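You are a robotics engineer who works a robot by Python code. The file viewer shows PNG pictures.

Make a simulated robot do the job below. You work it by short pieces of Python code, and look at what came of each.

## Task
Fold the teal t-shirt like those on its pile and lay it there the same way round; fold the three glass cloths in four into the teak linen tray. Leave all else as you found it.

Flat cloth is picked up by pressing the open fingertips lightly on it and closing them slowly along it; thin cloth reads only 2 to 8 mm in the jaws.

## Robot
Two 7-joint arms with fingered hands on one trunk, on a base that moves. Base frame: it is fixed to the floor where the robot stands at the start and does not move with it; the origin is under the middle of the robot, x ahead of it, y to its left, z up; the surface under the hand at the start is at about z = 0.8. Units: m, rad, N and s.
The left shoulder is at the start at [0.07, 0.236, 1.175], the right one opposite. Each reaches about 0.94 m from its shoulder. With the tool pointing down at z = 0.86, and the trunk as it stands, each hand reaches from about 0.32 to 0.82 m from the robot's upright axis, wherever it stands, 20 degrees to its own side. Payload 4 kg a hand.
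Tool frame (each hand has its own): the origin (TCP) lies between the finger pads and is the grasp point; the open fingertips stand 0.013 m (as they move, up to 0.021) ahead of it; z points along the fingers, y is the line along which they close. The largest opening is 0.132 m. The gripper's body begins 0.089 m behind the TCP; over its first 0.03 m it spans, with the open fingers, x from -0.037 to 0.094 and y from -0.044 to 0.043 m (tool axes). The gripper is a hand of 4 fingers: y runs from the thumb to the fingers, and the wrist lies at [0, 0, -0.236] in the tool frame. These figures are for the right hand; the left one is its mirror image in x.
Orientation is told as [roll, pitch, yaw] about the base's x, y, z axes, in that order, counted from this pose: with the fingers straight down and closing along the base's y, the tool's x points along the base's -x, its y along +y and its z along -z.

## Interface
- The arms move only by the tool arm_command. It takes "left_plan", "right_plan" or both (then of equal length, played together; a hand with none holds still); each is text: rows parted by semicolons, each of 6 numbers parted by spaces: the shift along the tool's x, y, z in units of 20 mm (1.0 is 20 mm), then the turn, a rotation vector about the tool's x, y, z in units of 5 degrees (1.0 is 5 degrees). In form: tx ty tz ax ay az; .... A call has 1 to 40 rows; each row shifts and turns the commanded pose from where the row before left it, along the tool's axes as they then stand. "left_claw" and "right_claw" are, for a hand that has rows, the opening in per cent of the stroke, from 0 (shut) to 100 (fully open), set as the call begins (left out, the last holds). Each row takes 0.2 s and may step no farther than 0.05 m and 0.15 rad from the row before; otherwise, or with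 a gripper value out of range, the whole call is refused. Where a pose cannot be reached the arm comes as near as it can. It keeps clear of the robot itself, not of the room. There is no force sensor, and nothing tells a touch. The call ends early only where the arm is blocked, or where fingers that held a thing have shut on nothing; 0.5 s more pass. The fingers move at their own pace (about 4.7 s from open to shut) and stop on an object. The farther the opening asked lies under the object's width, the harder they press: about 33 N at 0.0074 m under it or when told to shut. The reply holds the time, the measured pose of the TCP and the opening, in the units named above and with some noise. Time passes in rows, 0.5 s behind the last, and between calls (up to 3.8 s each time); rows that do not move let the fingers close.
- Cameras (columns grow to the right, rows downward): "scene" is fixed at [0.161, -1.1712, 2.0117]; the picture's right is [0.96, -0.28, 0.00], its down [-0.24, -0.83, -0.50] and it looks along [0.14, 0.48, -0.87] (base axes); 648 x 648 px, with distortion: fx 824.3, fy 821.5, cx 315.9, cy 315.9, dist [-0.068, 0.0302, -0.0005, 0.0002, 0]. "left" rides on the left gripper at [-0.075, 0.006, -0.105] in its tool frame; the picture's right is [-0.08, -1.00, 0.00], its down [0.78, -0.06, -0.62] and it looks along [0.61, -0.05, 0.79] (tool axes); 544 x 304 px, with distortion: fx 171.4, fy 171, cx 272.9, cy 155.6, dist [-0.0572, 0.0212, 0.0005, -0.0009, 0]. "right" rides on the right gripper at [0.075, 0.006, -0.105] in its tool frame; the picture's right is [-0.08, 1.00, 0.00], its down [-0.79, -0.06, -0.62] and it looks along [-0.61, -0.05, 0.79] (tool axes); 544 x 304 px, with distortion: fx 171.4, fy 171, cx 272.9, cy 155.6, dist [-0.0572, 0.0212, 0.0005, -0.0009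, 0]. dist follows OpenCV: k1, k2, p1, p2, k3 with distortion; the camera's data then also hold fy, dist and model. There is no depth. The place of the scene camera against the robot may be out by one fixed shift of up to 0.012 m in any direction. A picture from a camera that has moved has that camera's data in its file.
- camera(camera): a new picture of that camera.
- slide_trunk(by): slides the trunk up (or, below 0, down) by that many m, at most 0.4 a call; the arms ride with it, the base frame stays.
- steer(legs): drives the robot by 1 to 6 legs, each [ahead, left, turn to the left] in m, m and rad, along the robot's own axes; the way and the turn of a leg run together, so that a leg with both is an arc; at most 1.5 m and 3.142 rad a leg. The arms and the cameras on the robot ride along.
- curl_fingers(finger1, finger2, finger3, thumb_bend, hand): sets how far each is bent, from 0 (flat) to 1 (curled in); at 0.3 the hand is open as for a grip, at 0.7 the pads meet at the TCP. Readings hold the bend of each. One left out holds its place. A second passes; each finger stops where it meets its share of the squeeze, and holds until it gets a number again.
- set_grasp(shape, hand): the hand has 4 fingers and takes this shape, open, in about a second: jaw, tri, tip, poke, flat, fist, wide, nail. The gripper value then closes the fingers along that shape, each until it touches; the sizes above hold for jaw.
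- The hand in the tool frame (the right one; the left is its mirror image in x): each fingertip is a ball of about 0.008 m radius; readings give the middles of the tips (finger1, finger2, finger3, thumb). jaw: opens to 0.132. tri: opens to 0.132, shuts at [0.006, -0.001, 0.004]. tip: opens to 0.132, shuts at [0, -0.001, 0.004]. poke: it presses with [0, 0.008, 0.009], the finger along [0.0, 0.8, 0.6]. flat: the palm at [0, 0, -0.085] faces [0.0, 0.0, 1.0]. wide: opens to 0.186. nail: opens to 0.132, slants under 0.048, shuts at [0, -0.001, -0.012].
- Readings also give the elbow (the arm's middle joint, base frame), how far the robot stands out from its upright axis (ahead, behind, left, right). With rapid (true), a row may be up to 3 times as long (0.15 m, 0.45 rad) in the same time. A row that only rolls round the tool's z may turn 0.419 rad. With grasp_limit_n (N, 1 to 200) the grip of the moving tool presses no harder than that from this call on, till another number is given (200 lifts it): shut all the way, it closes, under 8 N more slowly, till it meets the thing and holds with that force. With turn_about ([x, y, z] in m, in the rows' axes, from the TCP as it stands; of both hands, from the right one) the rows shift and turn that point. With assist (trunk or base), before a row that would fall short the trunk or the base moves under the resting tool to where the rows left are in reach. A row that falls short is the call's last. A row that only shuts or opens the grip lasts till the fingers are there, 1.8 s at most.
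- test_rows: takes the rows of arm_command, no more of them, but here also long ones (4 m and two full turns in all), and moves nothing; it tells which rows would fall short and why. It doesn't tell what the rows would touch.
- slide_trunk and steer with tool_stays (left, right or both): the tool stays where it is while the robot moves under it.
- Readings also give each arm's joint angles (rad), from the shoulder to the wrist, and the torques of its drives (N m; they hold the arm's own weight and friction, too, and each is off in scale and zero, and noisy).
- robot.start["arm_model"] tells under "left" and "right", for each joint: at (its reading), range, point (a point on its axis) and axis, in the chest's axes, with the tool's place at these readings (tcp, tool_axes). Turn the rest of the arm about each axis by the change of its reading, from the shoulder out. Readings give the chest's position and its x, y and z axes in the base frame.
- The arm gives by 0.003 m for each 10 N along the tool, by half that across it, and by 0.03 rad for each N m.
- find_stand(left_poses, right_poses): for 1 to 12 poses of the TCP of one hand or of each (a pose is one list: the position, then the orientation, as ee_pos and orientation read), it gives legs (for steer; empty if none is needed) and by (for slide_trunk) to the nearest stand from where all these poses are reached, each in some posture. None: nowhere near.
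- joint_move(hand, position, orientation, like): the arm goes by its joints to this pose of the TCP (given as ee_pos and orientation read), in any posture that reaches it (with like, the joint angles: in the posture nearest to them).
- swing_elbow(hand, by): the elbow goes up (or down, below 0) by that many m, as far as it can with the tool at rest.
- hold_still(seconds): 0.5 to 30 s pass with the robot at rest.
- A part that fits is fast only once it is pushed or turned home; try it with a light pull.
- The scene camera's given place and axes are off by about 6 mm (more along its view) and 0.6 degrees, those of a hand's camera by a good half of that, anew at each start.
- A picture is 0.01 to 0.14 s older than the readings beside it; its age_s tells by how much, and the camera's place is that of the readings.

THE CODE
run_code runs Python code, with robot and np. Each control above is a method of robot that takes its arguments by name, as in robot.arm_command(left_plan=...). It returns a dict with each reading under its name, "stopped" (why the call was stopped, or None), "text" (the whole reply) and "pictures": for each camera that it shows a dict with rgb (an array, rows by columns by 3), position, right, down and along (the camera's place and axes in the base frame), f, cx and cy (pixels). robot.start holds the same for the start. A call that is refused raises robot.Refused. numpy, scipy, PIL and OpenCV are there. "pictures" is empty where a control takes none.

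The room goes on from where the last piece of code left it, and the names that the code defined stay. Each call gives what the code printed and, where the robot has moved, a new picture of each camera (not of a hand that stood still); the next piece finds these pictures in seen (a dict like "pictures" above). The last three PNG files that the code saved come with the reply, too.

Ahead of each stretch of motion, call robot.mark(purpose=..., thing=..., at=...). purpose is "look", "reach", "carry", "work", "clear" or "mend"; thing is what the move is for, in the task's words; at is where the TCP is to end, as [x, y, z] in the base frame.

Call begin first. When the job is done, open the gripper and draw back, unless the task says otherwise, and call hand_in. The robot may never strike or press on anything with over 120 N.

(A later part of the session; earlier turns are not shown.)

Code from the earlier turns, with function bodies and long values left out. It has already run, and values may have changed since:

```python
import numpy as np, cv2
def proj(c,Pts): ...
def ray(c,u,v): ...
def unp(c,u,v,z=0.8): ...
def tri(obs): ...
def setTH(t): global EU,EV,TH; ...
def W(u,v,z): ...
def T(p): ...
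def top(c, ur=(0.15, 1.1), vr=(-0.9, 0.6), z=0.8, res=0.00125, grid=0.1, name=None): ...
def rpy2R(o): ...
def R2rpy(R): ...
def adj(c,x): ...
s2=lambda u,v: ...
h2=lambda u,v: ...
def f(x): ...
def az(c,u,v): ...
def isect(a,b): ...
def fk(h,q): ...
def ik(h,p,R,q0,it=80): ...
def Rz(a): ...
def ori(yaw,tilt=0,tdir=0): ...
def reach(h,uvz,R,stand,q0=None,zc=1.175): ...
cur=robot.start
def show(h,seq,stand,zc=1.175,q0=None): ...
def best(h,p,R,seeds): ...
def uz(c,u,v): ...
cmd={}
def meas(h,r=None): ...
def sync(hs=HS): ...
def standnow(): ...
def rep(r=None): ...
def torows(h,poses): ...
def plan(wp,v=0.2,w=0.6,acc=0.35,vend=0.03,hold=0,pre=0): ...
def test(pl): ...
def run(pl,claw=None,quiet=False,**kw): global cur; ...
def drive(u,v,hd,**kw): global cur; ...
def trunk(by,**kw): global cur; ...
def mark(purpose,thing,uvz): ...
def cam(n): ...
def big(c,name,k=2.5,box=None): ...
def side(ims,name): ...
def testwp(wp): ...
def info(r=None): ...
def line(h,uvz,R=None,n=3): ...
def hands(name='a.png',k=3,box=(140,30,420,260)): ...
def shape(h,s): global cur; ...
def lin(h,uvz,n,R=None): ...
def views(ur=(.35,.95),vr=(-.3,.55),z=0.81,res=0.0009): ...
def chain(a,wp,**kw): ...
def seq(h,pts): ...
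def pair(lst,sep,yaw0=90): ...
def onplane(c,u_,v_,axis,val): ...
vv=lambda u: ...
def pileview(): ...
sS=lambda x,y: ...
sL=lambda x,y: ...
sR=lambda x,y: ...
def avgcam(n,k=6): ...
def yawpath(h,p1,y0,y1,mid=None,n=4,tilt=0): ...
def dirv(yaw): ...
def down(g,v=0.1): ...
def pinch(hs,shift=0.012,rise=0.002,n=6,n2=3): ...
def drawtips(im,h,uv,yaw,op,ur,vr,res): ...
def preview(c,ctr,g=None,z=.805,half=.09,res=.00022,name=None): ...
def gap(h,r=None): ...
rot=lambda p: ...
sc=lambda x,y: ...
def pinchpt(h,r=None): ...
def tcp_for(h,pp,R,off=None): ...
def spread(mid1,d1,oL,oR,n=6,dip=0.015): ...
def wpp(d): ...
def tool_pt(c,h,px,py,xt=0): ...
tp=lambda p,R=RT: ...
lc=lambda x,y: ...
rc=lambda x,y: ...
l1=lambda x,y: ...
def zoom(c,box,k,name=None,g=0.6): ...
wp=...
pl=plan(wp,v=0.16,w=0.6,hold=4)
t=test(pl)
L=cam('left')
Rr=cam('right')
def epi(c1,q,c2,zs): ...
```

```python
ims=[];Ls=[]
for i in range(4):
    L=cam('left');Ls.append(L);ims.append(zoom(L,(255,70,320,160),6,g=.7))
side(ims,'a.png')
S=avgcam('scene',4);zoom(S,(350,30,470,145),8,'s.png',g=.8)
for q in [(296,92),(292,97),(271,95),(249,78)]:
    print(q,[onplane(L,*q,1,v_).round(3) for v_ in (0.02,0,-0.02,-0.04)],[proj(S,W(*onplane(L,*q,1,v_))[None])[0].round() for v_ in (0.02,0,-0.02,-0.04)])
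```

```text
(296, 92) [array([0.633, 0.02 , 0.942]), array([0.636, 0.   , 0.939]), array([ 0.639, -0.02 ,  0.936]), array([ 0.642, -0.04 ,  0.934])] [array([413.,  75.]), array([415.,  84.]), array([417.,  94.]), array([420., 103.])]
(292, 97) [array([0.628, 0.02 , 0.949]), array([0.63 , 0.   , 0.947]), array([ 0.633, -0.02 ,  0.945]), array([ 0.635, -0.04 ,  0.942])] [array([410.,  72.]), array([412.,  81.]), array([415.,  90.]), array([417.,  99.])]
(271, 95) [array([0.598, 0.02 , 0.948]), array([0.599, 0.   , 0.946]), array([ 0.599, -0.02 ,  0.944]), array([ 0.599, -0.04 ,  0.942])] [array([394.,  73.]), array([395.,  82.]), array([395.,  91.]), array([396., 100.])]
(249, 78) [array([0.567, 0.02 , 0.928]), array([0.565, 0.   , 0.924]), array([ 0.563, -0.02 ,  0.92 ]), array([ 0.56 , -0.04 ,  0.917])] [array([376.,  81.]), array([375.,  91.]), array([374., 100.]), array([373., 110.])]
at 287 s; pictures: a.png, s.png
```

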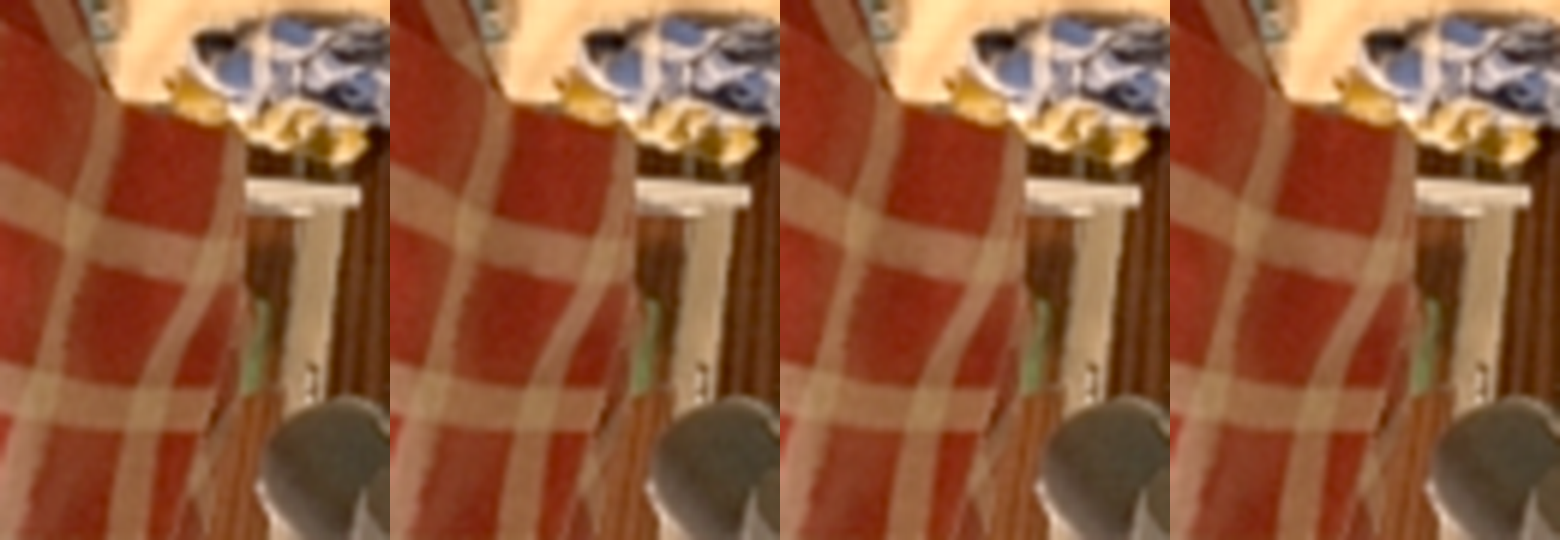

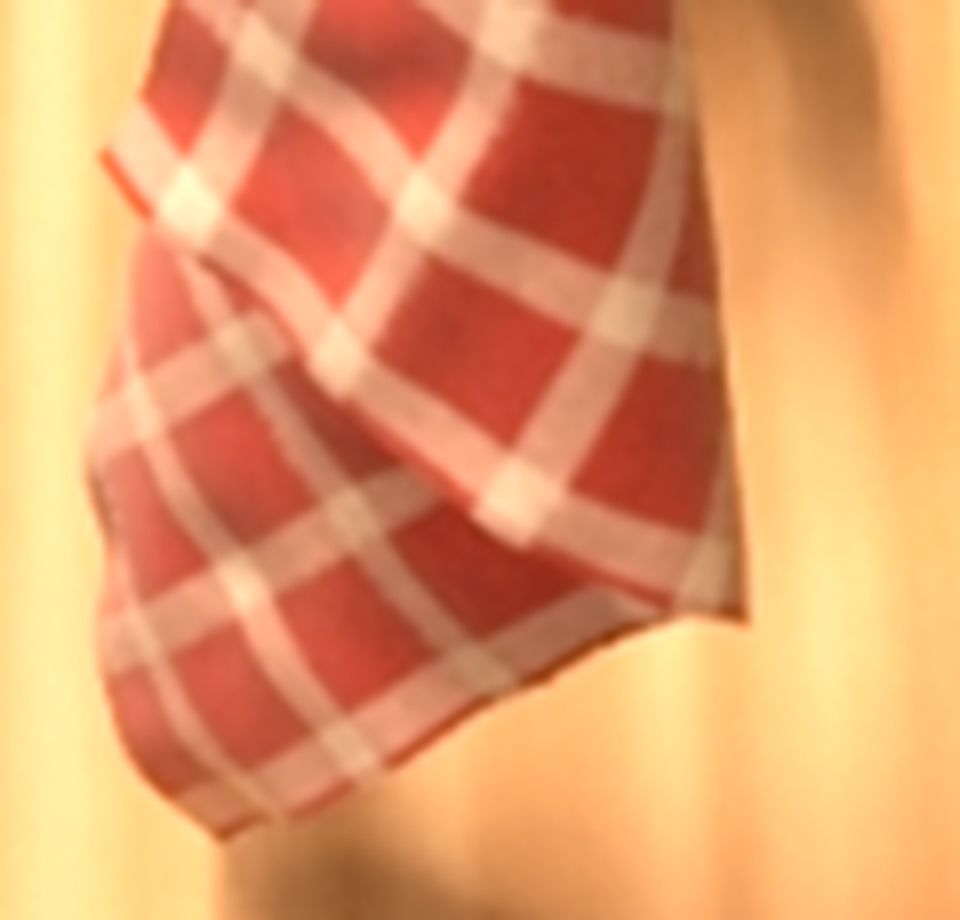

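```python
Rr=avgcam('right',4);L=avgcam('left',4)
sc=lambda x,y:(S,350+x/8-.5,30+y/8-.5)
for nm,a_,c,b in [('flare',(745,620),Rr,(235,20)),('FR',(102,155),Rr,(306.5,74.5)),('NR',(222,838),L,(256,32)),('FR/L',(102,155),L,(233,167)),('NL',(550,683),L,(295,91.5))]:
    p,res=tri([sc(*a_),(c,*b)]);print(nm,T(p).round(3),np.round(res[0],4))
for q in [(251.4,85.7),(252,83)]:
    p,res=tri([(Rr,*q),(L,295.5,91.5)]);print(T(p).round(3),np.round(res[0],4))
for p in [(0.64,-0.045,0.93),(0.628,-0.035,0.965),(0.593,-0.012,0.965)]: print(p,proj(Rr,W(*p)[None])[0].round(),proj(L,W(*p)[None])[0].round())
```

```text
flare [ 0.661 -0.146  1.034] 0.0011
FR [ 0.535 -0.049  1.067] 0.0008
NR [ 0.57  -0.035  0.848] 0.001
FR/L [ 0.532 -0.065  1.082] 0.0008
NL [ 0.64  -0.063  0.929] 0.0028
[ 0.649 -0.005  0.94 ] 0.0141
[ 0.649 -0.012  0.939] 0.0123
(0.64, -0.045, 0.93) [258.  68.] [295.  90.]
(0.628, -0.035, 0.965) [263.  74.] [287. 110.]
(0.593, -0.012, 0.965) [277.  83.] [267. 108.]
at 287 s; pictures: none, as the robot has not moved
```

```python
Rg=ori(75,75,255);zg=T(Rg[:,2]);Ap=np.array([0.592,-0.024,0.975])
mark('mend','red glass cloth',tuple(Ap))
pl=plan({'right':[((0.60,-0.06,1.325),ori(132)),((0.60,-0.06,1.33),ori(175))],'left':[((0.61,0.10,1.0),ori(83,70,263)),(tuple(Ap-zg*0.075),Rg)]},v=0.10,w=0.45,acc=0.15,hold=6)
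t=test(pl);print(t['text'][:30])
if 'short' not in t['text']:
    r=run(pl,claw={'left':0.034})
    S=cam('scene');L=cam('left');Rr=cam('right')
    zoom(S,(340,0,480,150),6,'s.png',g=.8);zoom(L,(180,10,380,250),4,'l.png',g=.7)
```

```text
25 rows: every row is in reach
left fingertips at the last pose, as now bent (base frame): [[0.522, -0.05, 0.974], [0.574, -0.107, 0.992], [0.516, -0.061, 1.019], [0.626, -0.135, 0.993]]
right fingertips at the last pose, as now bent (base frame): [[0.557, -0.296, 1.325], [0.56, -0.222, 1.324], [0.514, -0.281, 1.325], [0.566, -0.206, 1.327]]
every row is in reach
left fin
t 291.6 stopped None stand [ 0.122 -0.09  -0.292] chest z 1.381
  left [0.6114 0.0464 0.9938] err mm [ 0.7  0.4 -0.6] deg 0.4 w 0.0335 q [ 1.18  0.86 -1.79  1.34 -0.52  1.13 -1.08]
  right [ 0.6001 -0.0571  1.3294] err mm [ 0.1  2.9 -0.6] deg 0.2 w 0.0032 q [ 2.64 -0.02 -2.2   1.62 -0.83  1.03 -1.36]
at 292 s; pictures: scene, right, left, s.png, l.png
```

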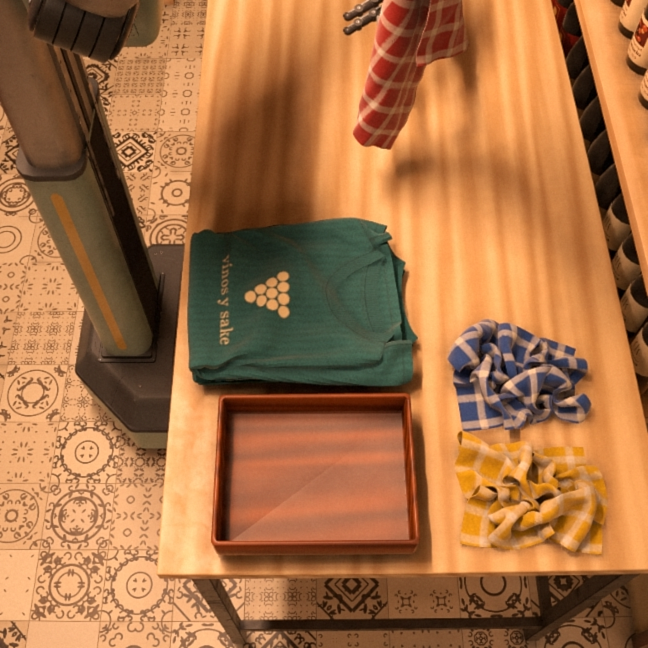

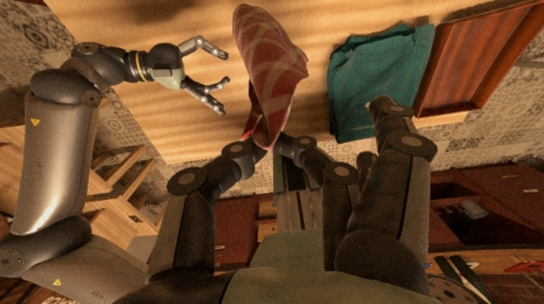

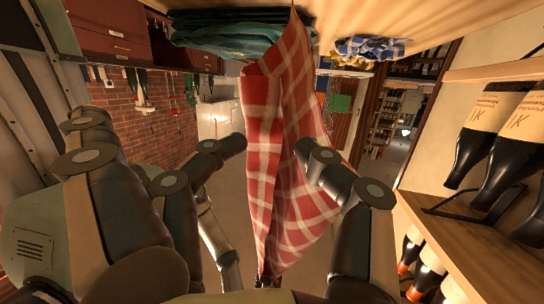

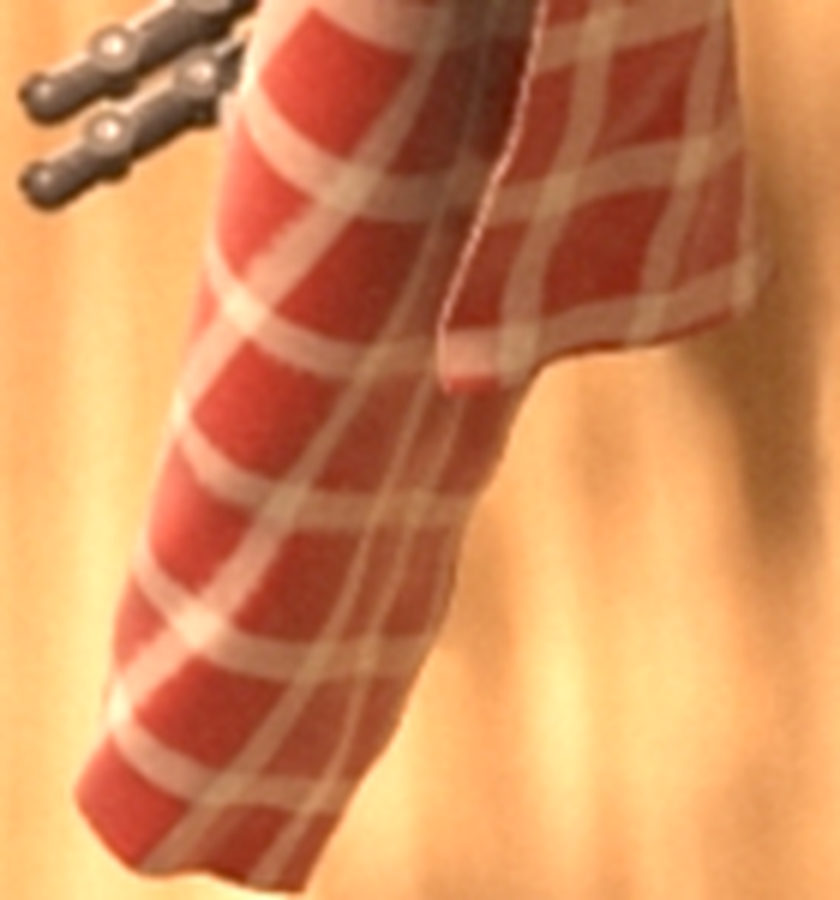

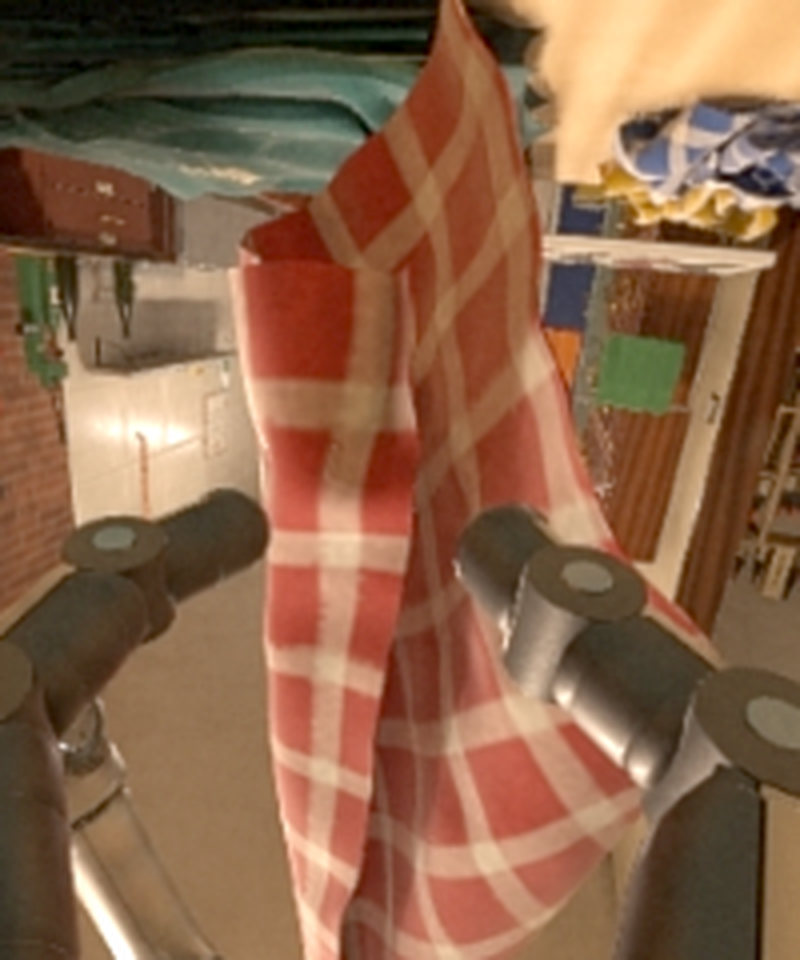

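```python
L0=L
S=avgcam('scene',3);L=avgcam('left',3);Rr=avgcam('right',3)
L=avgcam('left',6);Rr=avgcam('right',6)
side([zoom(L0,(215,30,325,180),6,g=.7),zoom(L,(215,30,325,180),6,g=.7)],'a.png');zoom(Rr,(205,0,320,160),6,'r.png',g=.6)
```

```text
at 293 s; pictures: a.png, r.png
```

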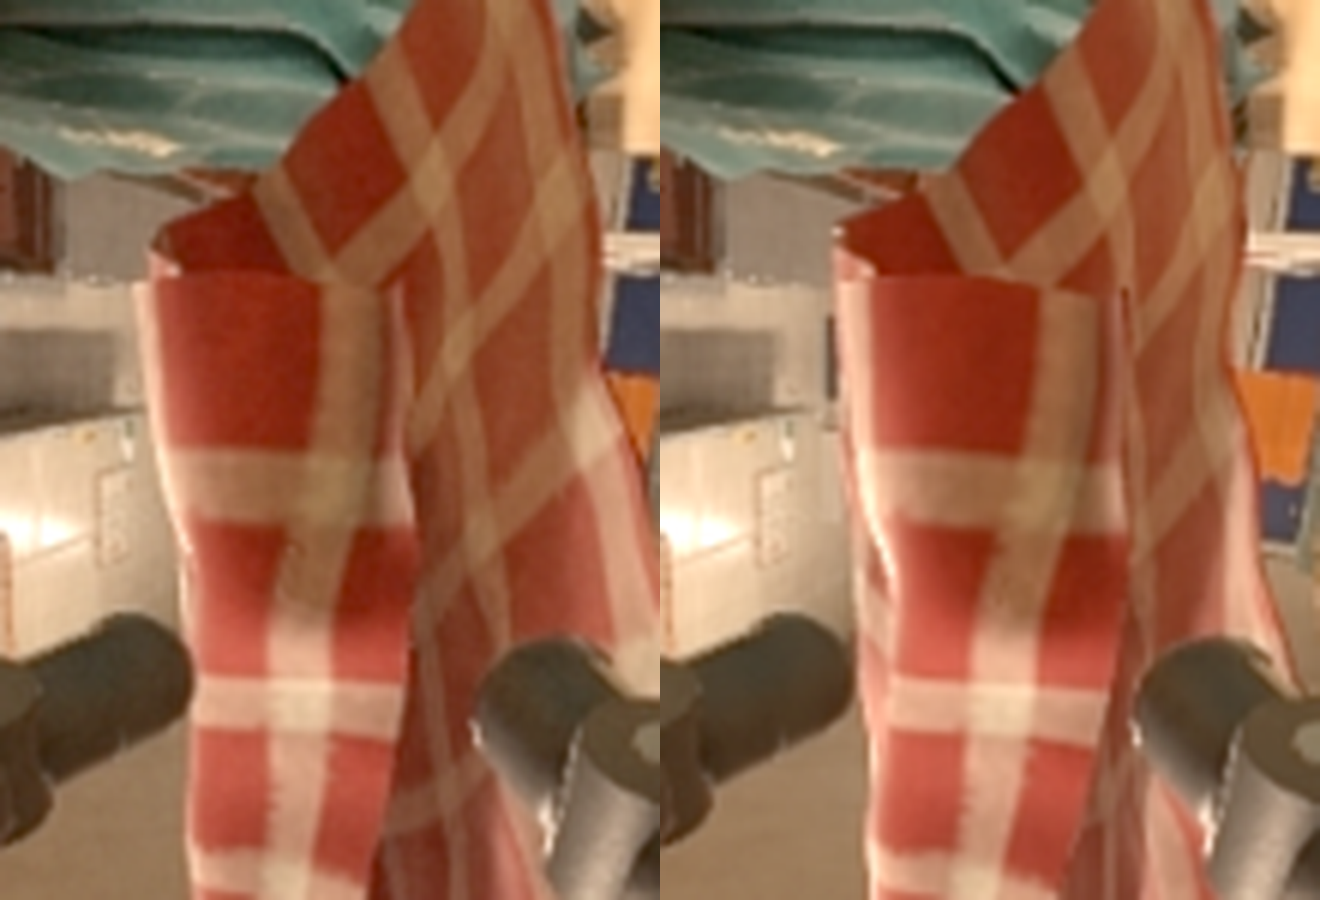

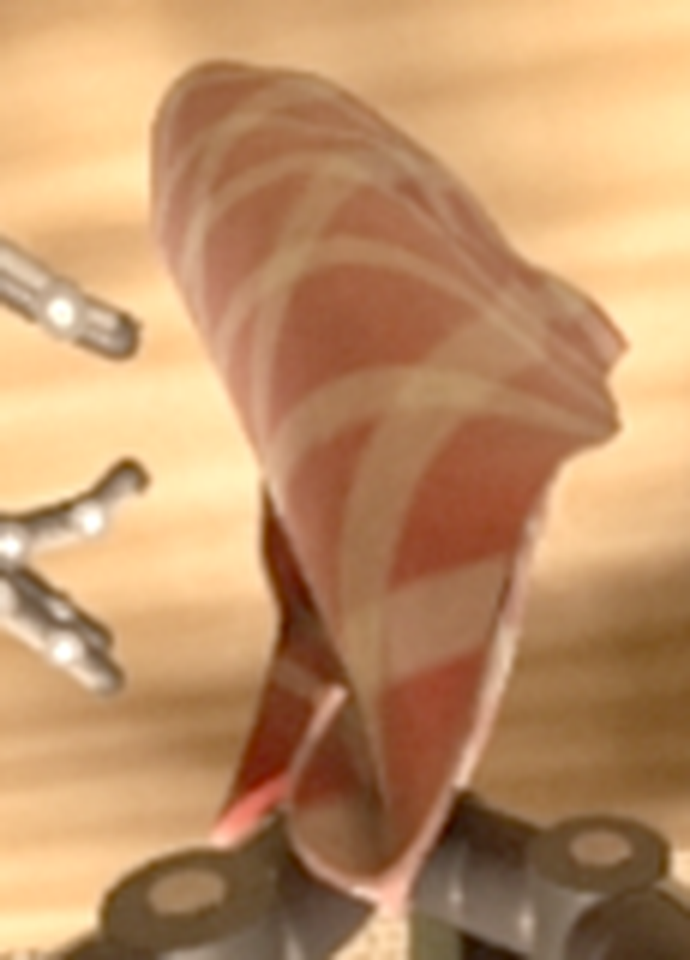

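```python
def depth_by_len(c,q1,q2,length):
    "two points one above the other, given length apart"
    o,d1=ray(c,*q1);_,d2=ray(c,*q2)
    h1=d1/np.linalg.norm(d1[:2]);h2=d2/np.linalg.norm(d2[:2]);D=length/np.linalg.norm(h1-h2)
    return T(o+h1*D).round(4),T(o+h2*D).round(4)
lc=lambda x,y:(215+(x-660)/6-.5,30+y/6-.5)
print('7: edge-1',depth_by_len(L,lc(1068,292),lc(1045,495),0.036))
print('7: 1-2',depth_by_len(L,lc(1045,495),lc(1000,715),0.045))
print('7: edge-2',depth_by_len(L,lc(1068,292),lc(1000,715),0.081))
print('edge: 0-2',depth_by_len(L,lc(1122,292),lc(1105,717),0.081))
print('6: edge-1',depth_by_len(L,lc(858,280),lc(866,480),0.036))
print('hem',depth_by_len(L,lc(1205,205),lc(1240,440),0.045))
o=T(L['position']);print('cam',o)
for p in [(0.59,-0.024,0.97),(0.605,-0.024,0.94),(0.58,-0.005,0.97),(0.6,-0.005,0.97)]: print(p,((proj(Rr,W(*p)[None])[0]+.5-[205,0])*6).round())
```

```text
7: edge-1 (array([ 0.5992, -0.0307,  0.9436]), array([ 0.598 , -0.0305,  0.9796]))
7: 1-2 (array([ 0.5987, -0.0271,  0.9791]), array([ 0.5934, -0.026 ,  1.0237]))
7: edge-2 (array([ 0.5995, -0.029 ,  0.9437]), array([ 0.593 , -0.0276,  1.0244]))
edge: 0-2 (array([ 0.6084, -0.0332,  0.9429]), array([ 0.6138, -0.0339,  1.0237]))
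6: edge-1 (array([ 0.5609, -0.0269,  0.9441]), array([ 0.5629, -0.0277,  0.98  ]))
hem (array([ 0.619 , -0.0588,  0.9255]), array([ 0.632 , -0.0595,  0.9685]))
cam [0.63756935 0.16423268 0.9489    ]
(0.59, -0.024, 0.97) [335. 421.]
(0.605, -0.024, 0.94) [332. 370.]
(0.58, -0.005, 0.97) [296. 454.]
(0.6, -0.005, 0.97) [285. 404.]
at 293 s; pictures: none, as the robot has not moved
```

```python
Rg=ori(70,84,250);zg=T(Rg[:,2]);Ap=np.array([0.579,-0.039,0.968])
pl=plan({'right':[((0.60,-0.06,1.33),ori(190)),((0.60,-0.06,1.33),ori(220))],'left':[((0.606,0.04,0.978),ori(72,81,252)),(tuple(Ap-zg*0.062),Rg)]},v=0.08,w=0.35,acc=0.1,hold=4)
t=test(pl);print(t['text'][:300])
if 'short' not in t['text']:
    r=run(pl,claw={'left':0.03})
    L=avgcam('left',3);L=avgcam('left',4)
    zoom(L,(190,20,370,230),5,'l.png',g=.7)
```

```text
18 rows: every row is in reach
left fingertips at the last pose, as now bent (base frame): [[0.509, -0.068, 0.952], [0.561, -0.13, 0.973], [0.507, -0.075, 0.997], [0.604, -0.159, 0.973]]
right fingertips at the last pose, as now bent (base frame): [[0.616, -0.276, 1.325], [0.566, -0.222, 1.324], [0.575, -0.296, 1.325], [0.56, -0.207, 1.327]]
every row is in reach
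left fingertips at the last pose, as now bent (base frame): [[0.509, -0.068, 0.952], [0.561, -0.13, 0.973], [0.507, -0.075, 0.997], [0.604, -0.159, 0.973]]
right fingertips at the last pose, as now bent (base frame): [[0.616, -0.276, 1.325], [0.566, -0.222, 1.324], [0.575, -0.2
t 296.5 stopped None stand [ 0.122 -0.09  -0.292] chest z 1.3814
  left [0.6008 0.0191 0.974 ] err mm [ 0.7  0.2 -0.5] deg 0.6 w 0.0305 q [ 1.09  0.7  -1.82  1.14 -0.46  1.34 -1.12]
  right [ 0.5996 -0.057   1.3293] err mm [-0.4  3.  -0.7] deg 0.2 w 0.0032 q [ 2.65 -0.02 -2.21  1.63 -0.81  1.04 -2.13]
at 297 s; pictures: scene, right, left, l.png
```

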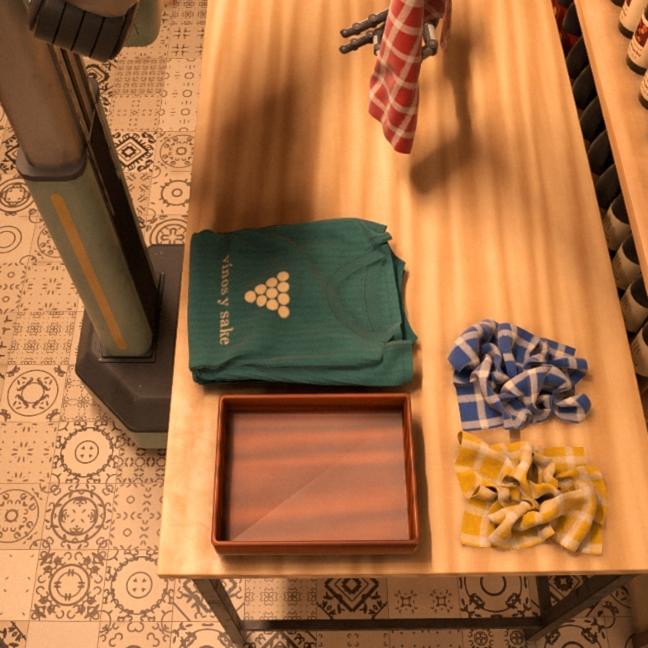

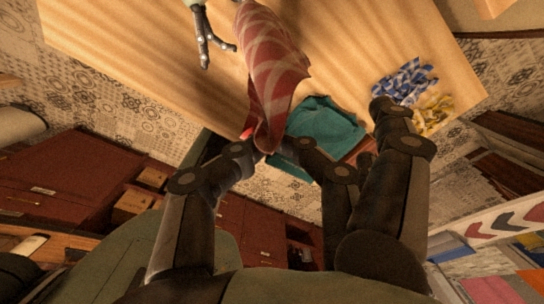

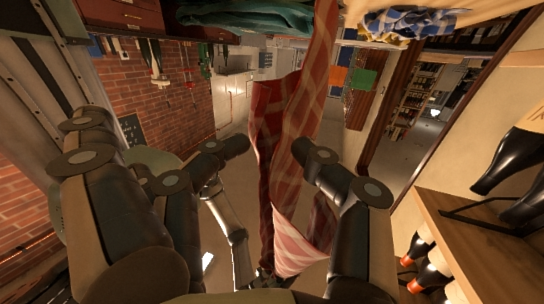

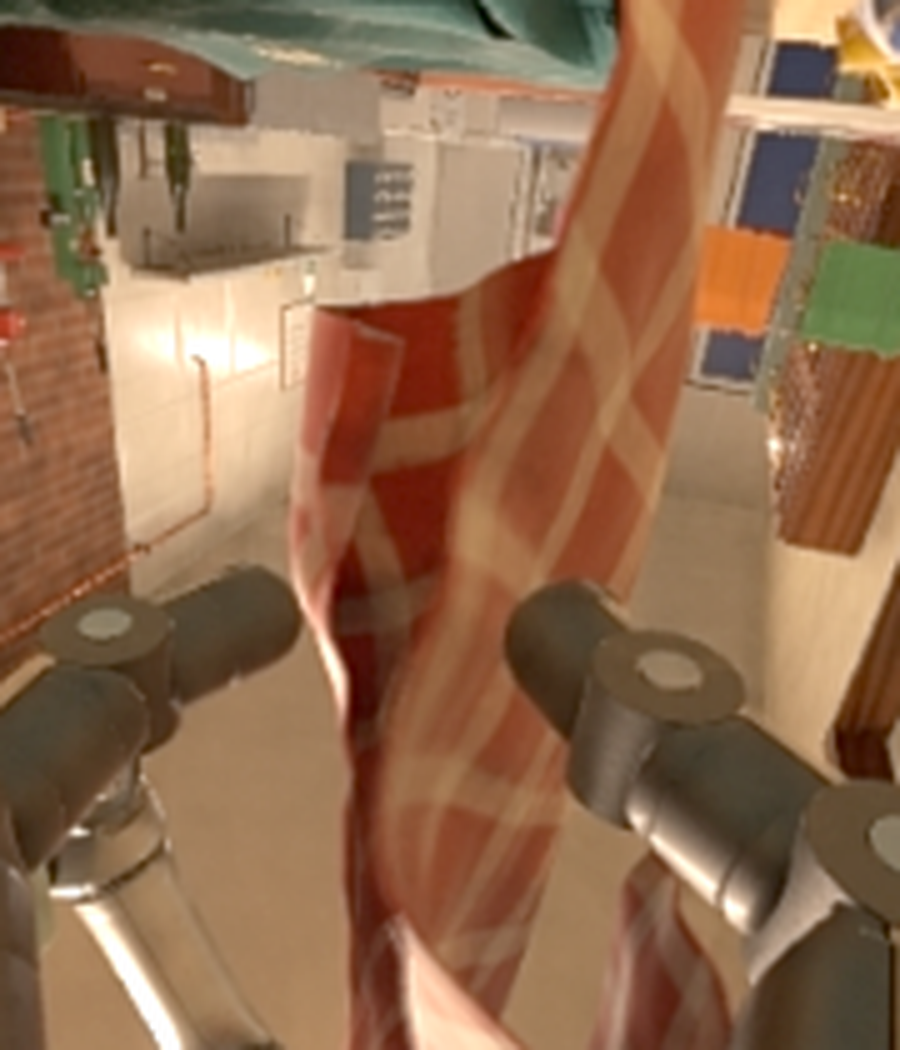

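```python
L=avgcam('left',4)
zoom(L,(190,20,370,230),5,'l.png',g=.7)
lc=lambda x,y:(190+x/5-.5,20+y/5-.5)
print('edge 0-1',depth_by_len(L,lc(402,340),lc(350,508),0.036))
p,R=meas('left')
for q in [(402,340),(350,508),(295,510),(315,450),(355,320),(455,520),(660,480)]:
    o,d=ray(L,*lc(*q));o=R.T@(o-p);d=R.T@d
    print(q,[(o+d*(zz-o[2])/d[2]).round(3) for zz in (0.05,0.065,0.08)])
```

```text
edge 0-1 (array([ 0.5758, -0.0369,  0.9426]), array([ 0.5675, -0.0338,  0.9775]))
(402, 340) [array([-0.029,  0.005,  0.05 ]), array([-0.025,  0.005,  0.065]), array([-0.021,  0.005,  0.08 ])]
(350, 508) [array([0.004, 0.013, 0.05 ]), array([0.012, 0.014, 0.065]), array([0.019, 0.014, 0.08 ])]
(295, 510) [array([0.006, 0.024, 0.05 ]), array([0.013, 0.026, 0.065]), array([0.021, 0.027, 0.08 ])]
(315, 450) [array([-0.007,  0.02 ,  0.05 ]), array([-0.001,  0.021,  0.065]), array([0.005, 0.023, 0.08 ])]
(355, 320) [array([-0.032,  0.013,  0.05 ]), array([-0.028,  0.014,  0.065]), array([-0.024,  0.015,  0.08 ])]
(455, 520) [array([ 0.005, -0.008,  0.05 ]), array([ 0.013, -0.01 ,  0.065]), array([ 0.021, -0.011,  0.08 ])]
(660, 480) [array([-0.007, -0.047,  0.05 ]), array([-0.   , -0.052,  0.065]), array([ 0.006, -0.058,  0.08 ])]
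at 301 s; pictures: l.png
```

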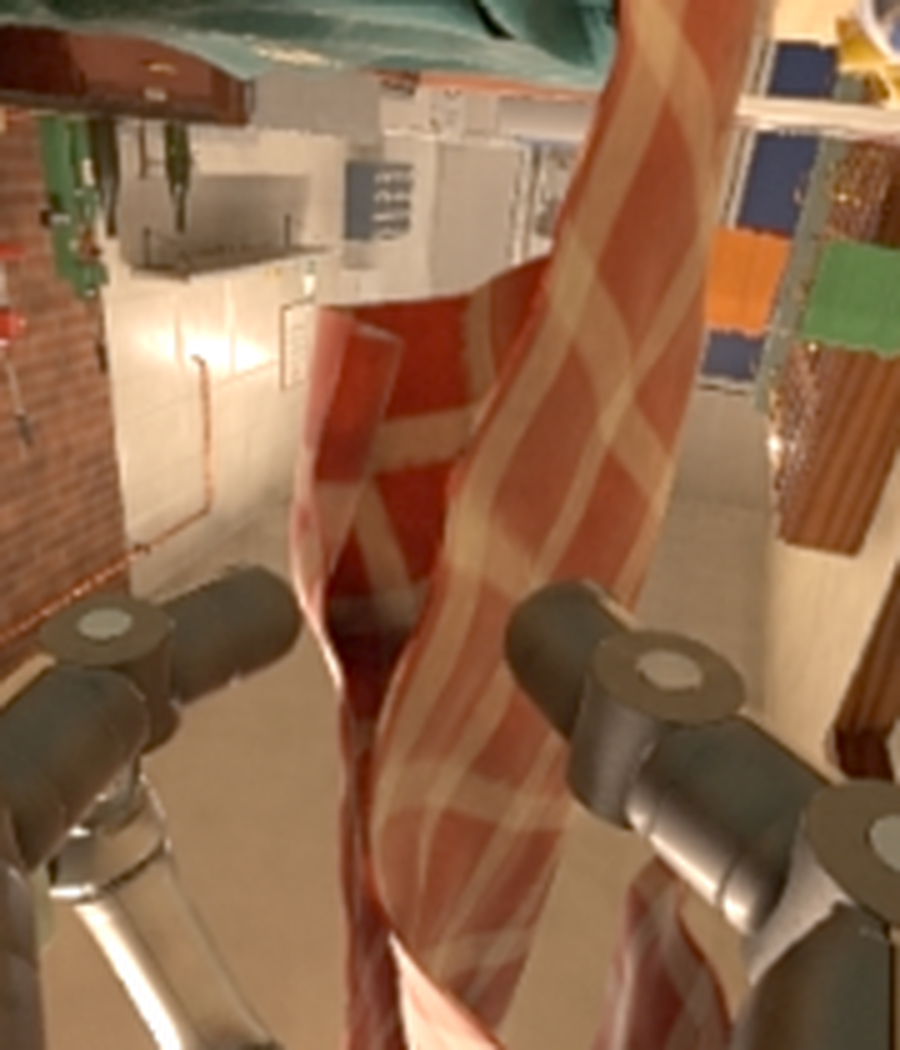

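```python
p,R=cmd['left']
g=T(p+R@np.array([0.001,0.0175,0.078]));mid=T(p+R@np.array([0.001,0.016,0.035]))
r=run(plan({'left':[(tuple(mid),R),(tuple(g),R)]},v=0.06,vend=0.02),claw={'left':0.027})
L=cam('left');a1=zoom(L,(200,50,350,210),4,g=.7)
r=run({'left':[cmd['left']]*5},claw={'left':0},grasp_limit_n=12)
L=cam('left');a2=zoom(L,(200,50,350,210),4,g=.7)
side([a1,a2],'a.png');print(cur['left_bend'],gap('left'),np.array(cur['left_fingertips']))
```

```text
t 307.2 stopped None stand [ 0.122 -0.09  -0.292] chest z 1.3814
  left [ 0.5576 -0.0476  0.9665] err mm [ 0.5  0.5 -0.8] deg 0.6 w 0.0275 q [ 0.99  0.71 -1.72  1.34 -0.43  1.12 -1.08]
  right [ 0.5996 -0.0571  1.3292] err mm [-0.4  2.9 -0.8] deg 0.2 w 0.0032 q [ 2.65 -0.03 -2.21  1.63 -0.81  1.04 -2.13]
t 310.4 stopped None stand [ 0.122 -0.09  -0.292] chest z 1.3814
  left [ 0.5577 -0.0475  0.967 ] err mm [ 0.6  0.6 -0.3] deg 0.6 w 0.0 q [ 0.99  0.71 -1.71  1.34 -0.43  1.11 -1.08]
  right [ 0.5996 -0.0571  1.3292] err mm [-0.4  2.9 -0.8] deg 0.2 w 0.0032 q [ 2.65 -0.03 -2.21  1.63 -0.81  1.04 -2.13]
[0.17, 0.69, 0.24, 0.7] 0.01724644890984808 [[-0.0237  0.0856  0.0012]
 [ 0.0006  0.0094  0.0051]
 [ 0.0237  0.0808  0.0033]
 [ 0.0002 -0.0078  0.0063]]
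at 311 s; pictures: scene, left, a.png
```

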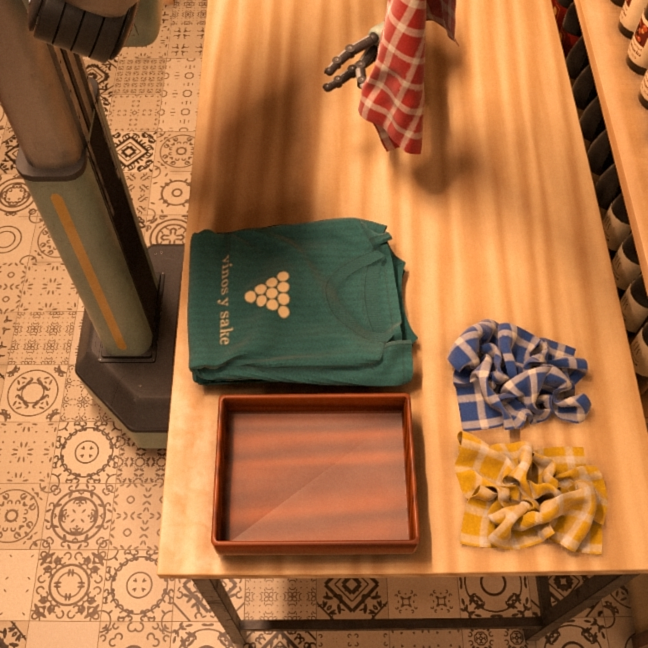

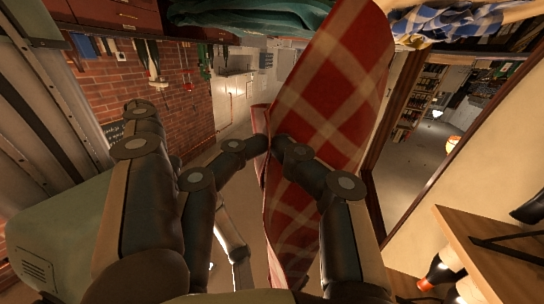

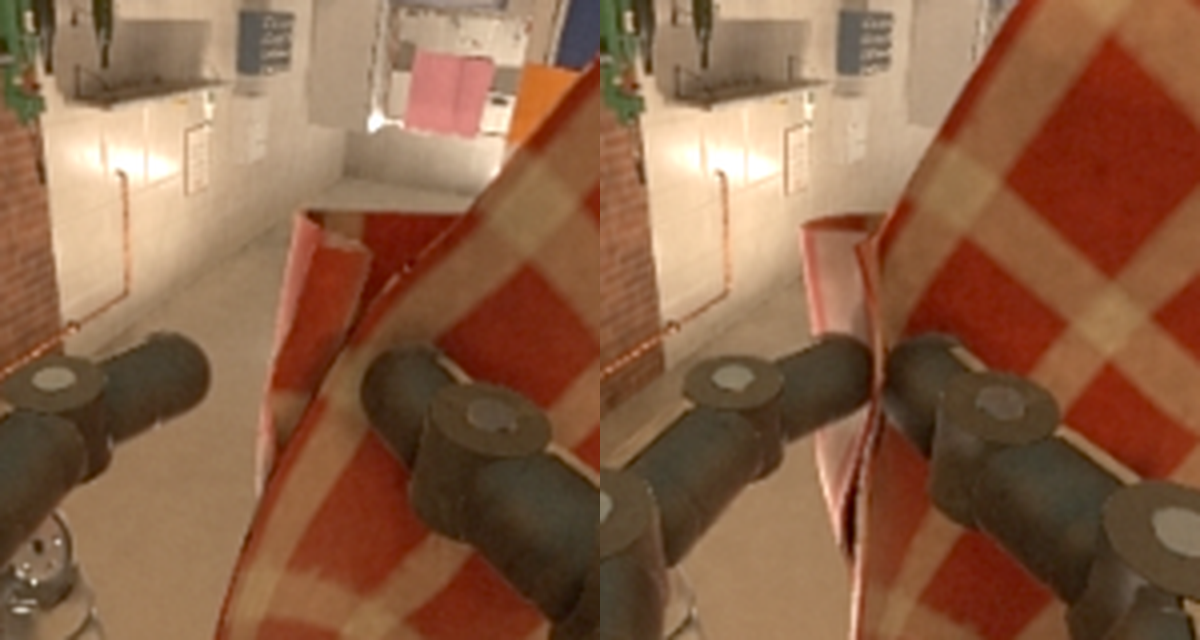

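```python
p,R=cmd['left']
g=T(p+R@np.array([0.0,0.0,-0.088]))
mark('mend','red glass cloth',tuple(g))
pl=plan({'left':[(tuple(T(p+R@np.array([0,0,-0.044]))),R),(tuple(g),R)],'right':[((0.60,-0.06,1.33),ori(216)),((0.60,-0.06,1.33),ori(206))]},v=0.06,w=0.3,acc=0.1,pre=3,hold=3)
r=run(pl,claw={'left':0.028})
L=avgcam('left',3);L=avgcam('left',5);Rr=avgcam('right',3)
zoom(L,(190,10,380,230),5,'l.png',g=.7)
```

```text
t 314.4 stopped None stand [ 0.122 -0.09  -0.292] chest z 1.3814
  left [0.5877 0.0345 0.9757] err mm [ 0.7  0.3 -0.8] deg 0.6 w 0.029 q [ 1.09  0.76 -1.83  1.19 -0.46  1.33 -1.14]
  right [ 0.5997 -0.0575  1.3293] err mm [-0.3  2.5 -0.7] deg 0.3 w 0.0032 q [ 2.62 -0.01 -2.18  1.62 -0.88  1.02 -1.94]
at 315 s; pictures: scene, right, left, l.png
```

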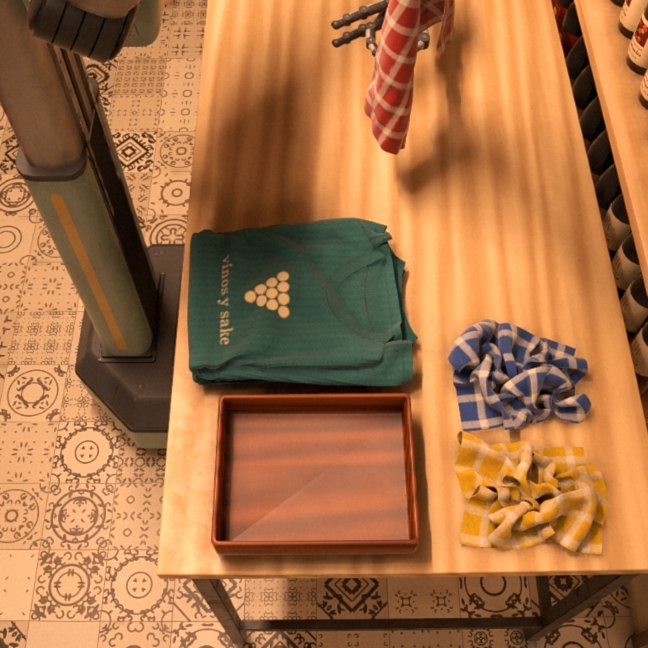

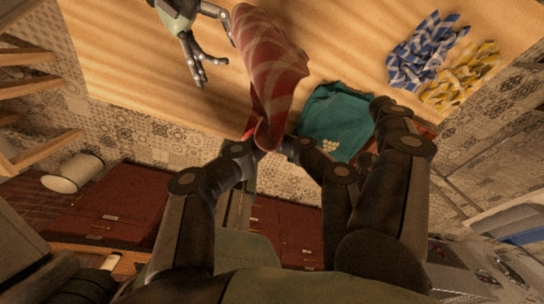

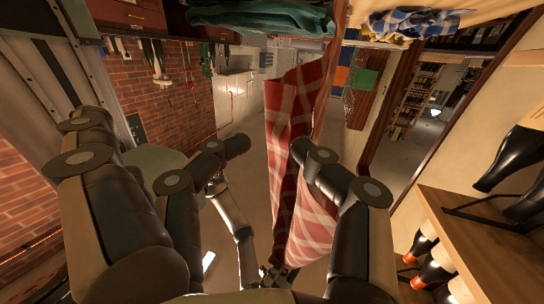

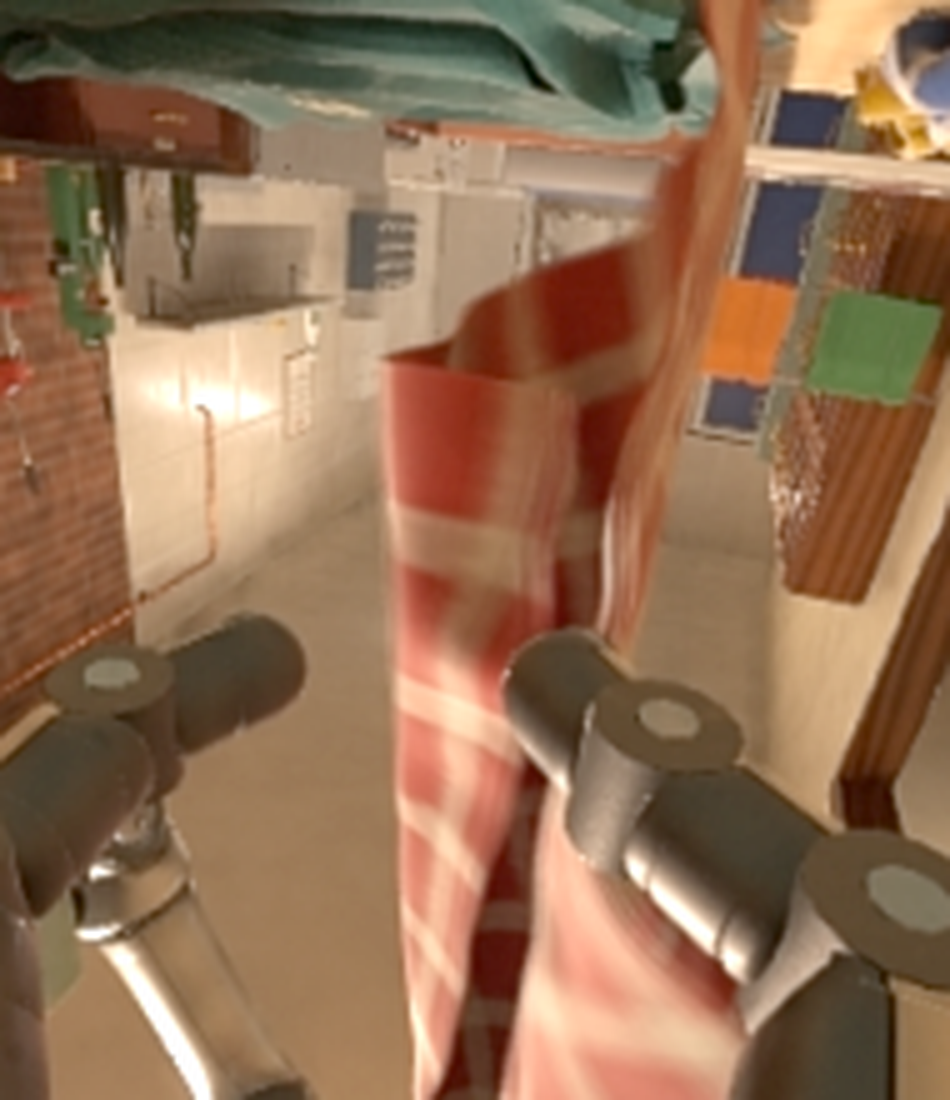

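```python
L=avgcam('left',3);L=avgcam('left',8)
zoom(L,(235,15,365,185),6.5,'l.png',g=.7)
```

```text
at 318 s; pictures: l.png
```

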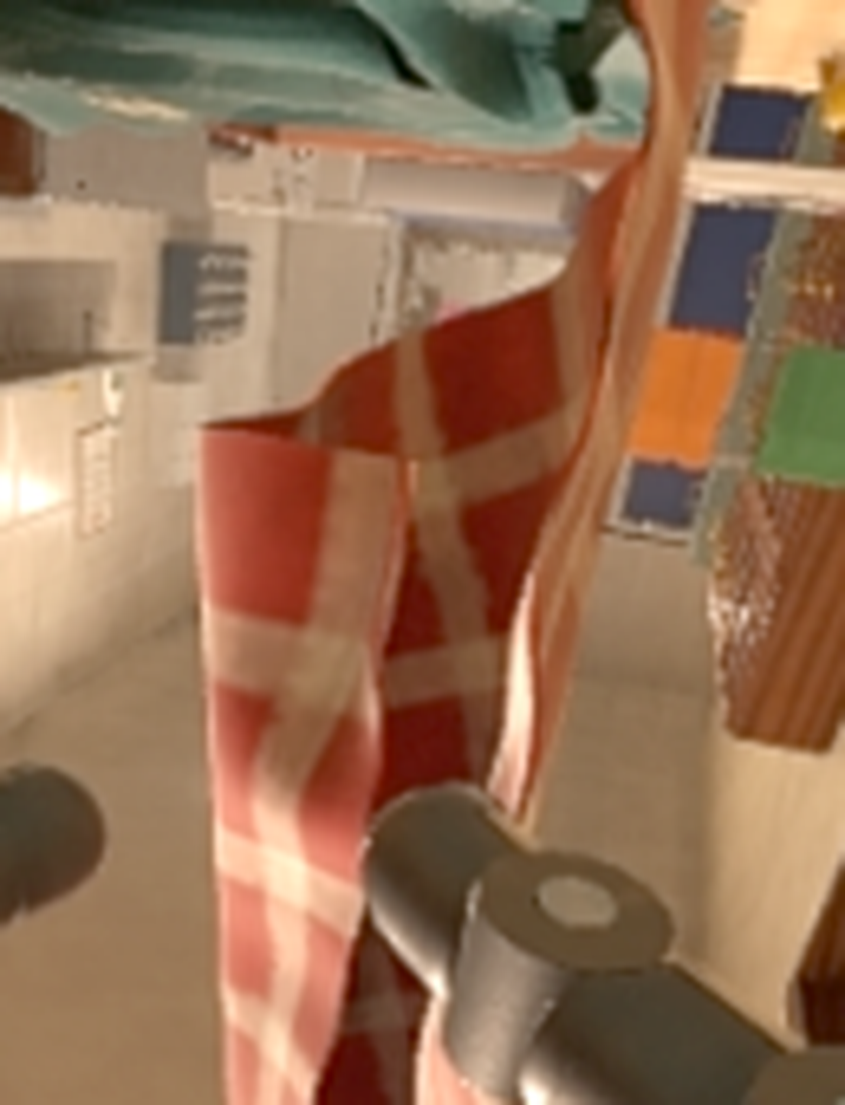

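```python
lc=lambda x,y:(235+x/6.5-.5,15+y/6.5-.5)
p,R=meas('left');tf=lambda x:(R.T@(W(*x)-p)).round(4)
for nm,a_,b,l in [('7: 0-1',(365,456),(325,665),.036),('7: 1-2',(325,665),(285,875),.045),('edge 0-2',(408,462),(355,912),.081),('sil 0-1',(203,428),(203,628),.036)]:
    A,B=depth_by_len(L,lc(*a_),lc(*b),l);print(nm,tf(A),tf(B))
for q in [(395,560),(378,680),(205,540),(530,570),(505,700),(490,790),(420,1050)]:
    o,d=ray(L,*lc(*q));o=R.T@(o-p);d=R.T@d
    print(q,[(o+d*(zz-o[2])/d[2]).round(3) for zz in (0.02,0.04,0.06,0.08)])
```

```text
7: 0-1 [-0.0247 -0.0168  0.0822] [ 0.0111 -0.0144  0.079 ]
7: 1-2 [ 0.0127 -0.0148  0.0825] [ 0.0574 -0.0118  0.0785]
edge 0-2 [-0.0277 -0.022   0.0698] [ 0.0529 -0.0241  0.0616]
sil 0-1 [-0.0225  0.0099  0.0995] [0.0132 0.0079 0.0961]
(395, 560) [array([-0.03 , -0.014,  0.02 ]), array([-0.023, -0.018,  0.04 ]), array([-0.016, -0.021,  0.06 ]), array([-0.009, -0.024,  0.08 ])]
(378, 680) [array([-0.015, -0.015,  0.02 ]), array([-0.005, -0.018,  0.04 ]), array([ 0.004, -0.021,  0.06 ]), array([ 0.014, -0.024,  0.08 ])]
(205, 540) [array([-0.03 ,  0.007,  0.02 ]), array([-0.023,  0.008,  0.04 ]), array([-0.017,  0.008,  0.06 ]), array([-0.01 ,  0.008,  0.08 ])]
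(530, 570) [array([-0.03, -0.03,  0.02]), array([-0.023, -0.036,  0.04 ]), array([-0.016, -0.042,  0.06 ]), array([-0.009, -0.047,  0.08 ])]
(505, 700) [array([-0.013, -0.031,  0.02 ]), array([-0.004, -0.037,  0.04 ]), array([ 0.006, -0.042,  0.06 ]), array([ 0.016, -0.048,  0.08 ])]
(490, 790) [array([-0.   , -0.032,  0.02 ]), array([ 0.011, -0.038,  0.04 ]), array([ 0.023, -0.044,  0.06 ]), array([ 0.035, -0.05 ,  0.08 ])]
(420, 1050) [array([ 0.048, -0.031,  0.02 ]), array([ 0.067, -0.037,  0.04 ]), array([ 0.087, -0.042,  0.06 ]), array([ 0.106, -0.048,  0.08 ])]
at 318 s; pictures: none, as the robot has not moved
```

```python
p0,R=cmd['left']
at=lambda x,y,z:(tuple(T(p0+R@np.array([x,y,z]))),R)
r=run(plan({'left':[at(0,0.004,0.015),at(0,0.003,0.035),at(0,-0.004,0.048)]},v=0.05,vend=0.02))
L=avgcam('left',3)
zoom(L,(215,45,365,205),6,'l.png',g=.7)
```

```text
t 320.1 stopped None stand [ 0.122 -0.09  -0.292] chest z 1.3814
  left [ 0.5751 -0.0113  0.9708] err mm [ 0.7  0.8 -0.7] deg 0.6 w 0.029 q [ 1.04  0.73 -1.76  1.27 -0.44  1.22 -1.1 ]
  right [ 0.5997 -0.0572  1.3293] err mm [-0.3  2.8 -0.7] deg 0.3 w 0.003 q [ 2.62 -0.01 -2.18  1.62 -0.88  1.02 -1.94]
at 320 s; pictures: scene, left, l.png
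```

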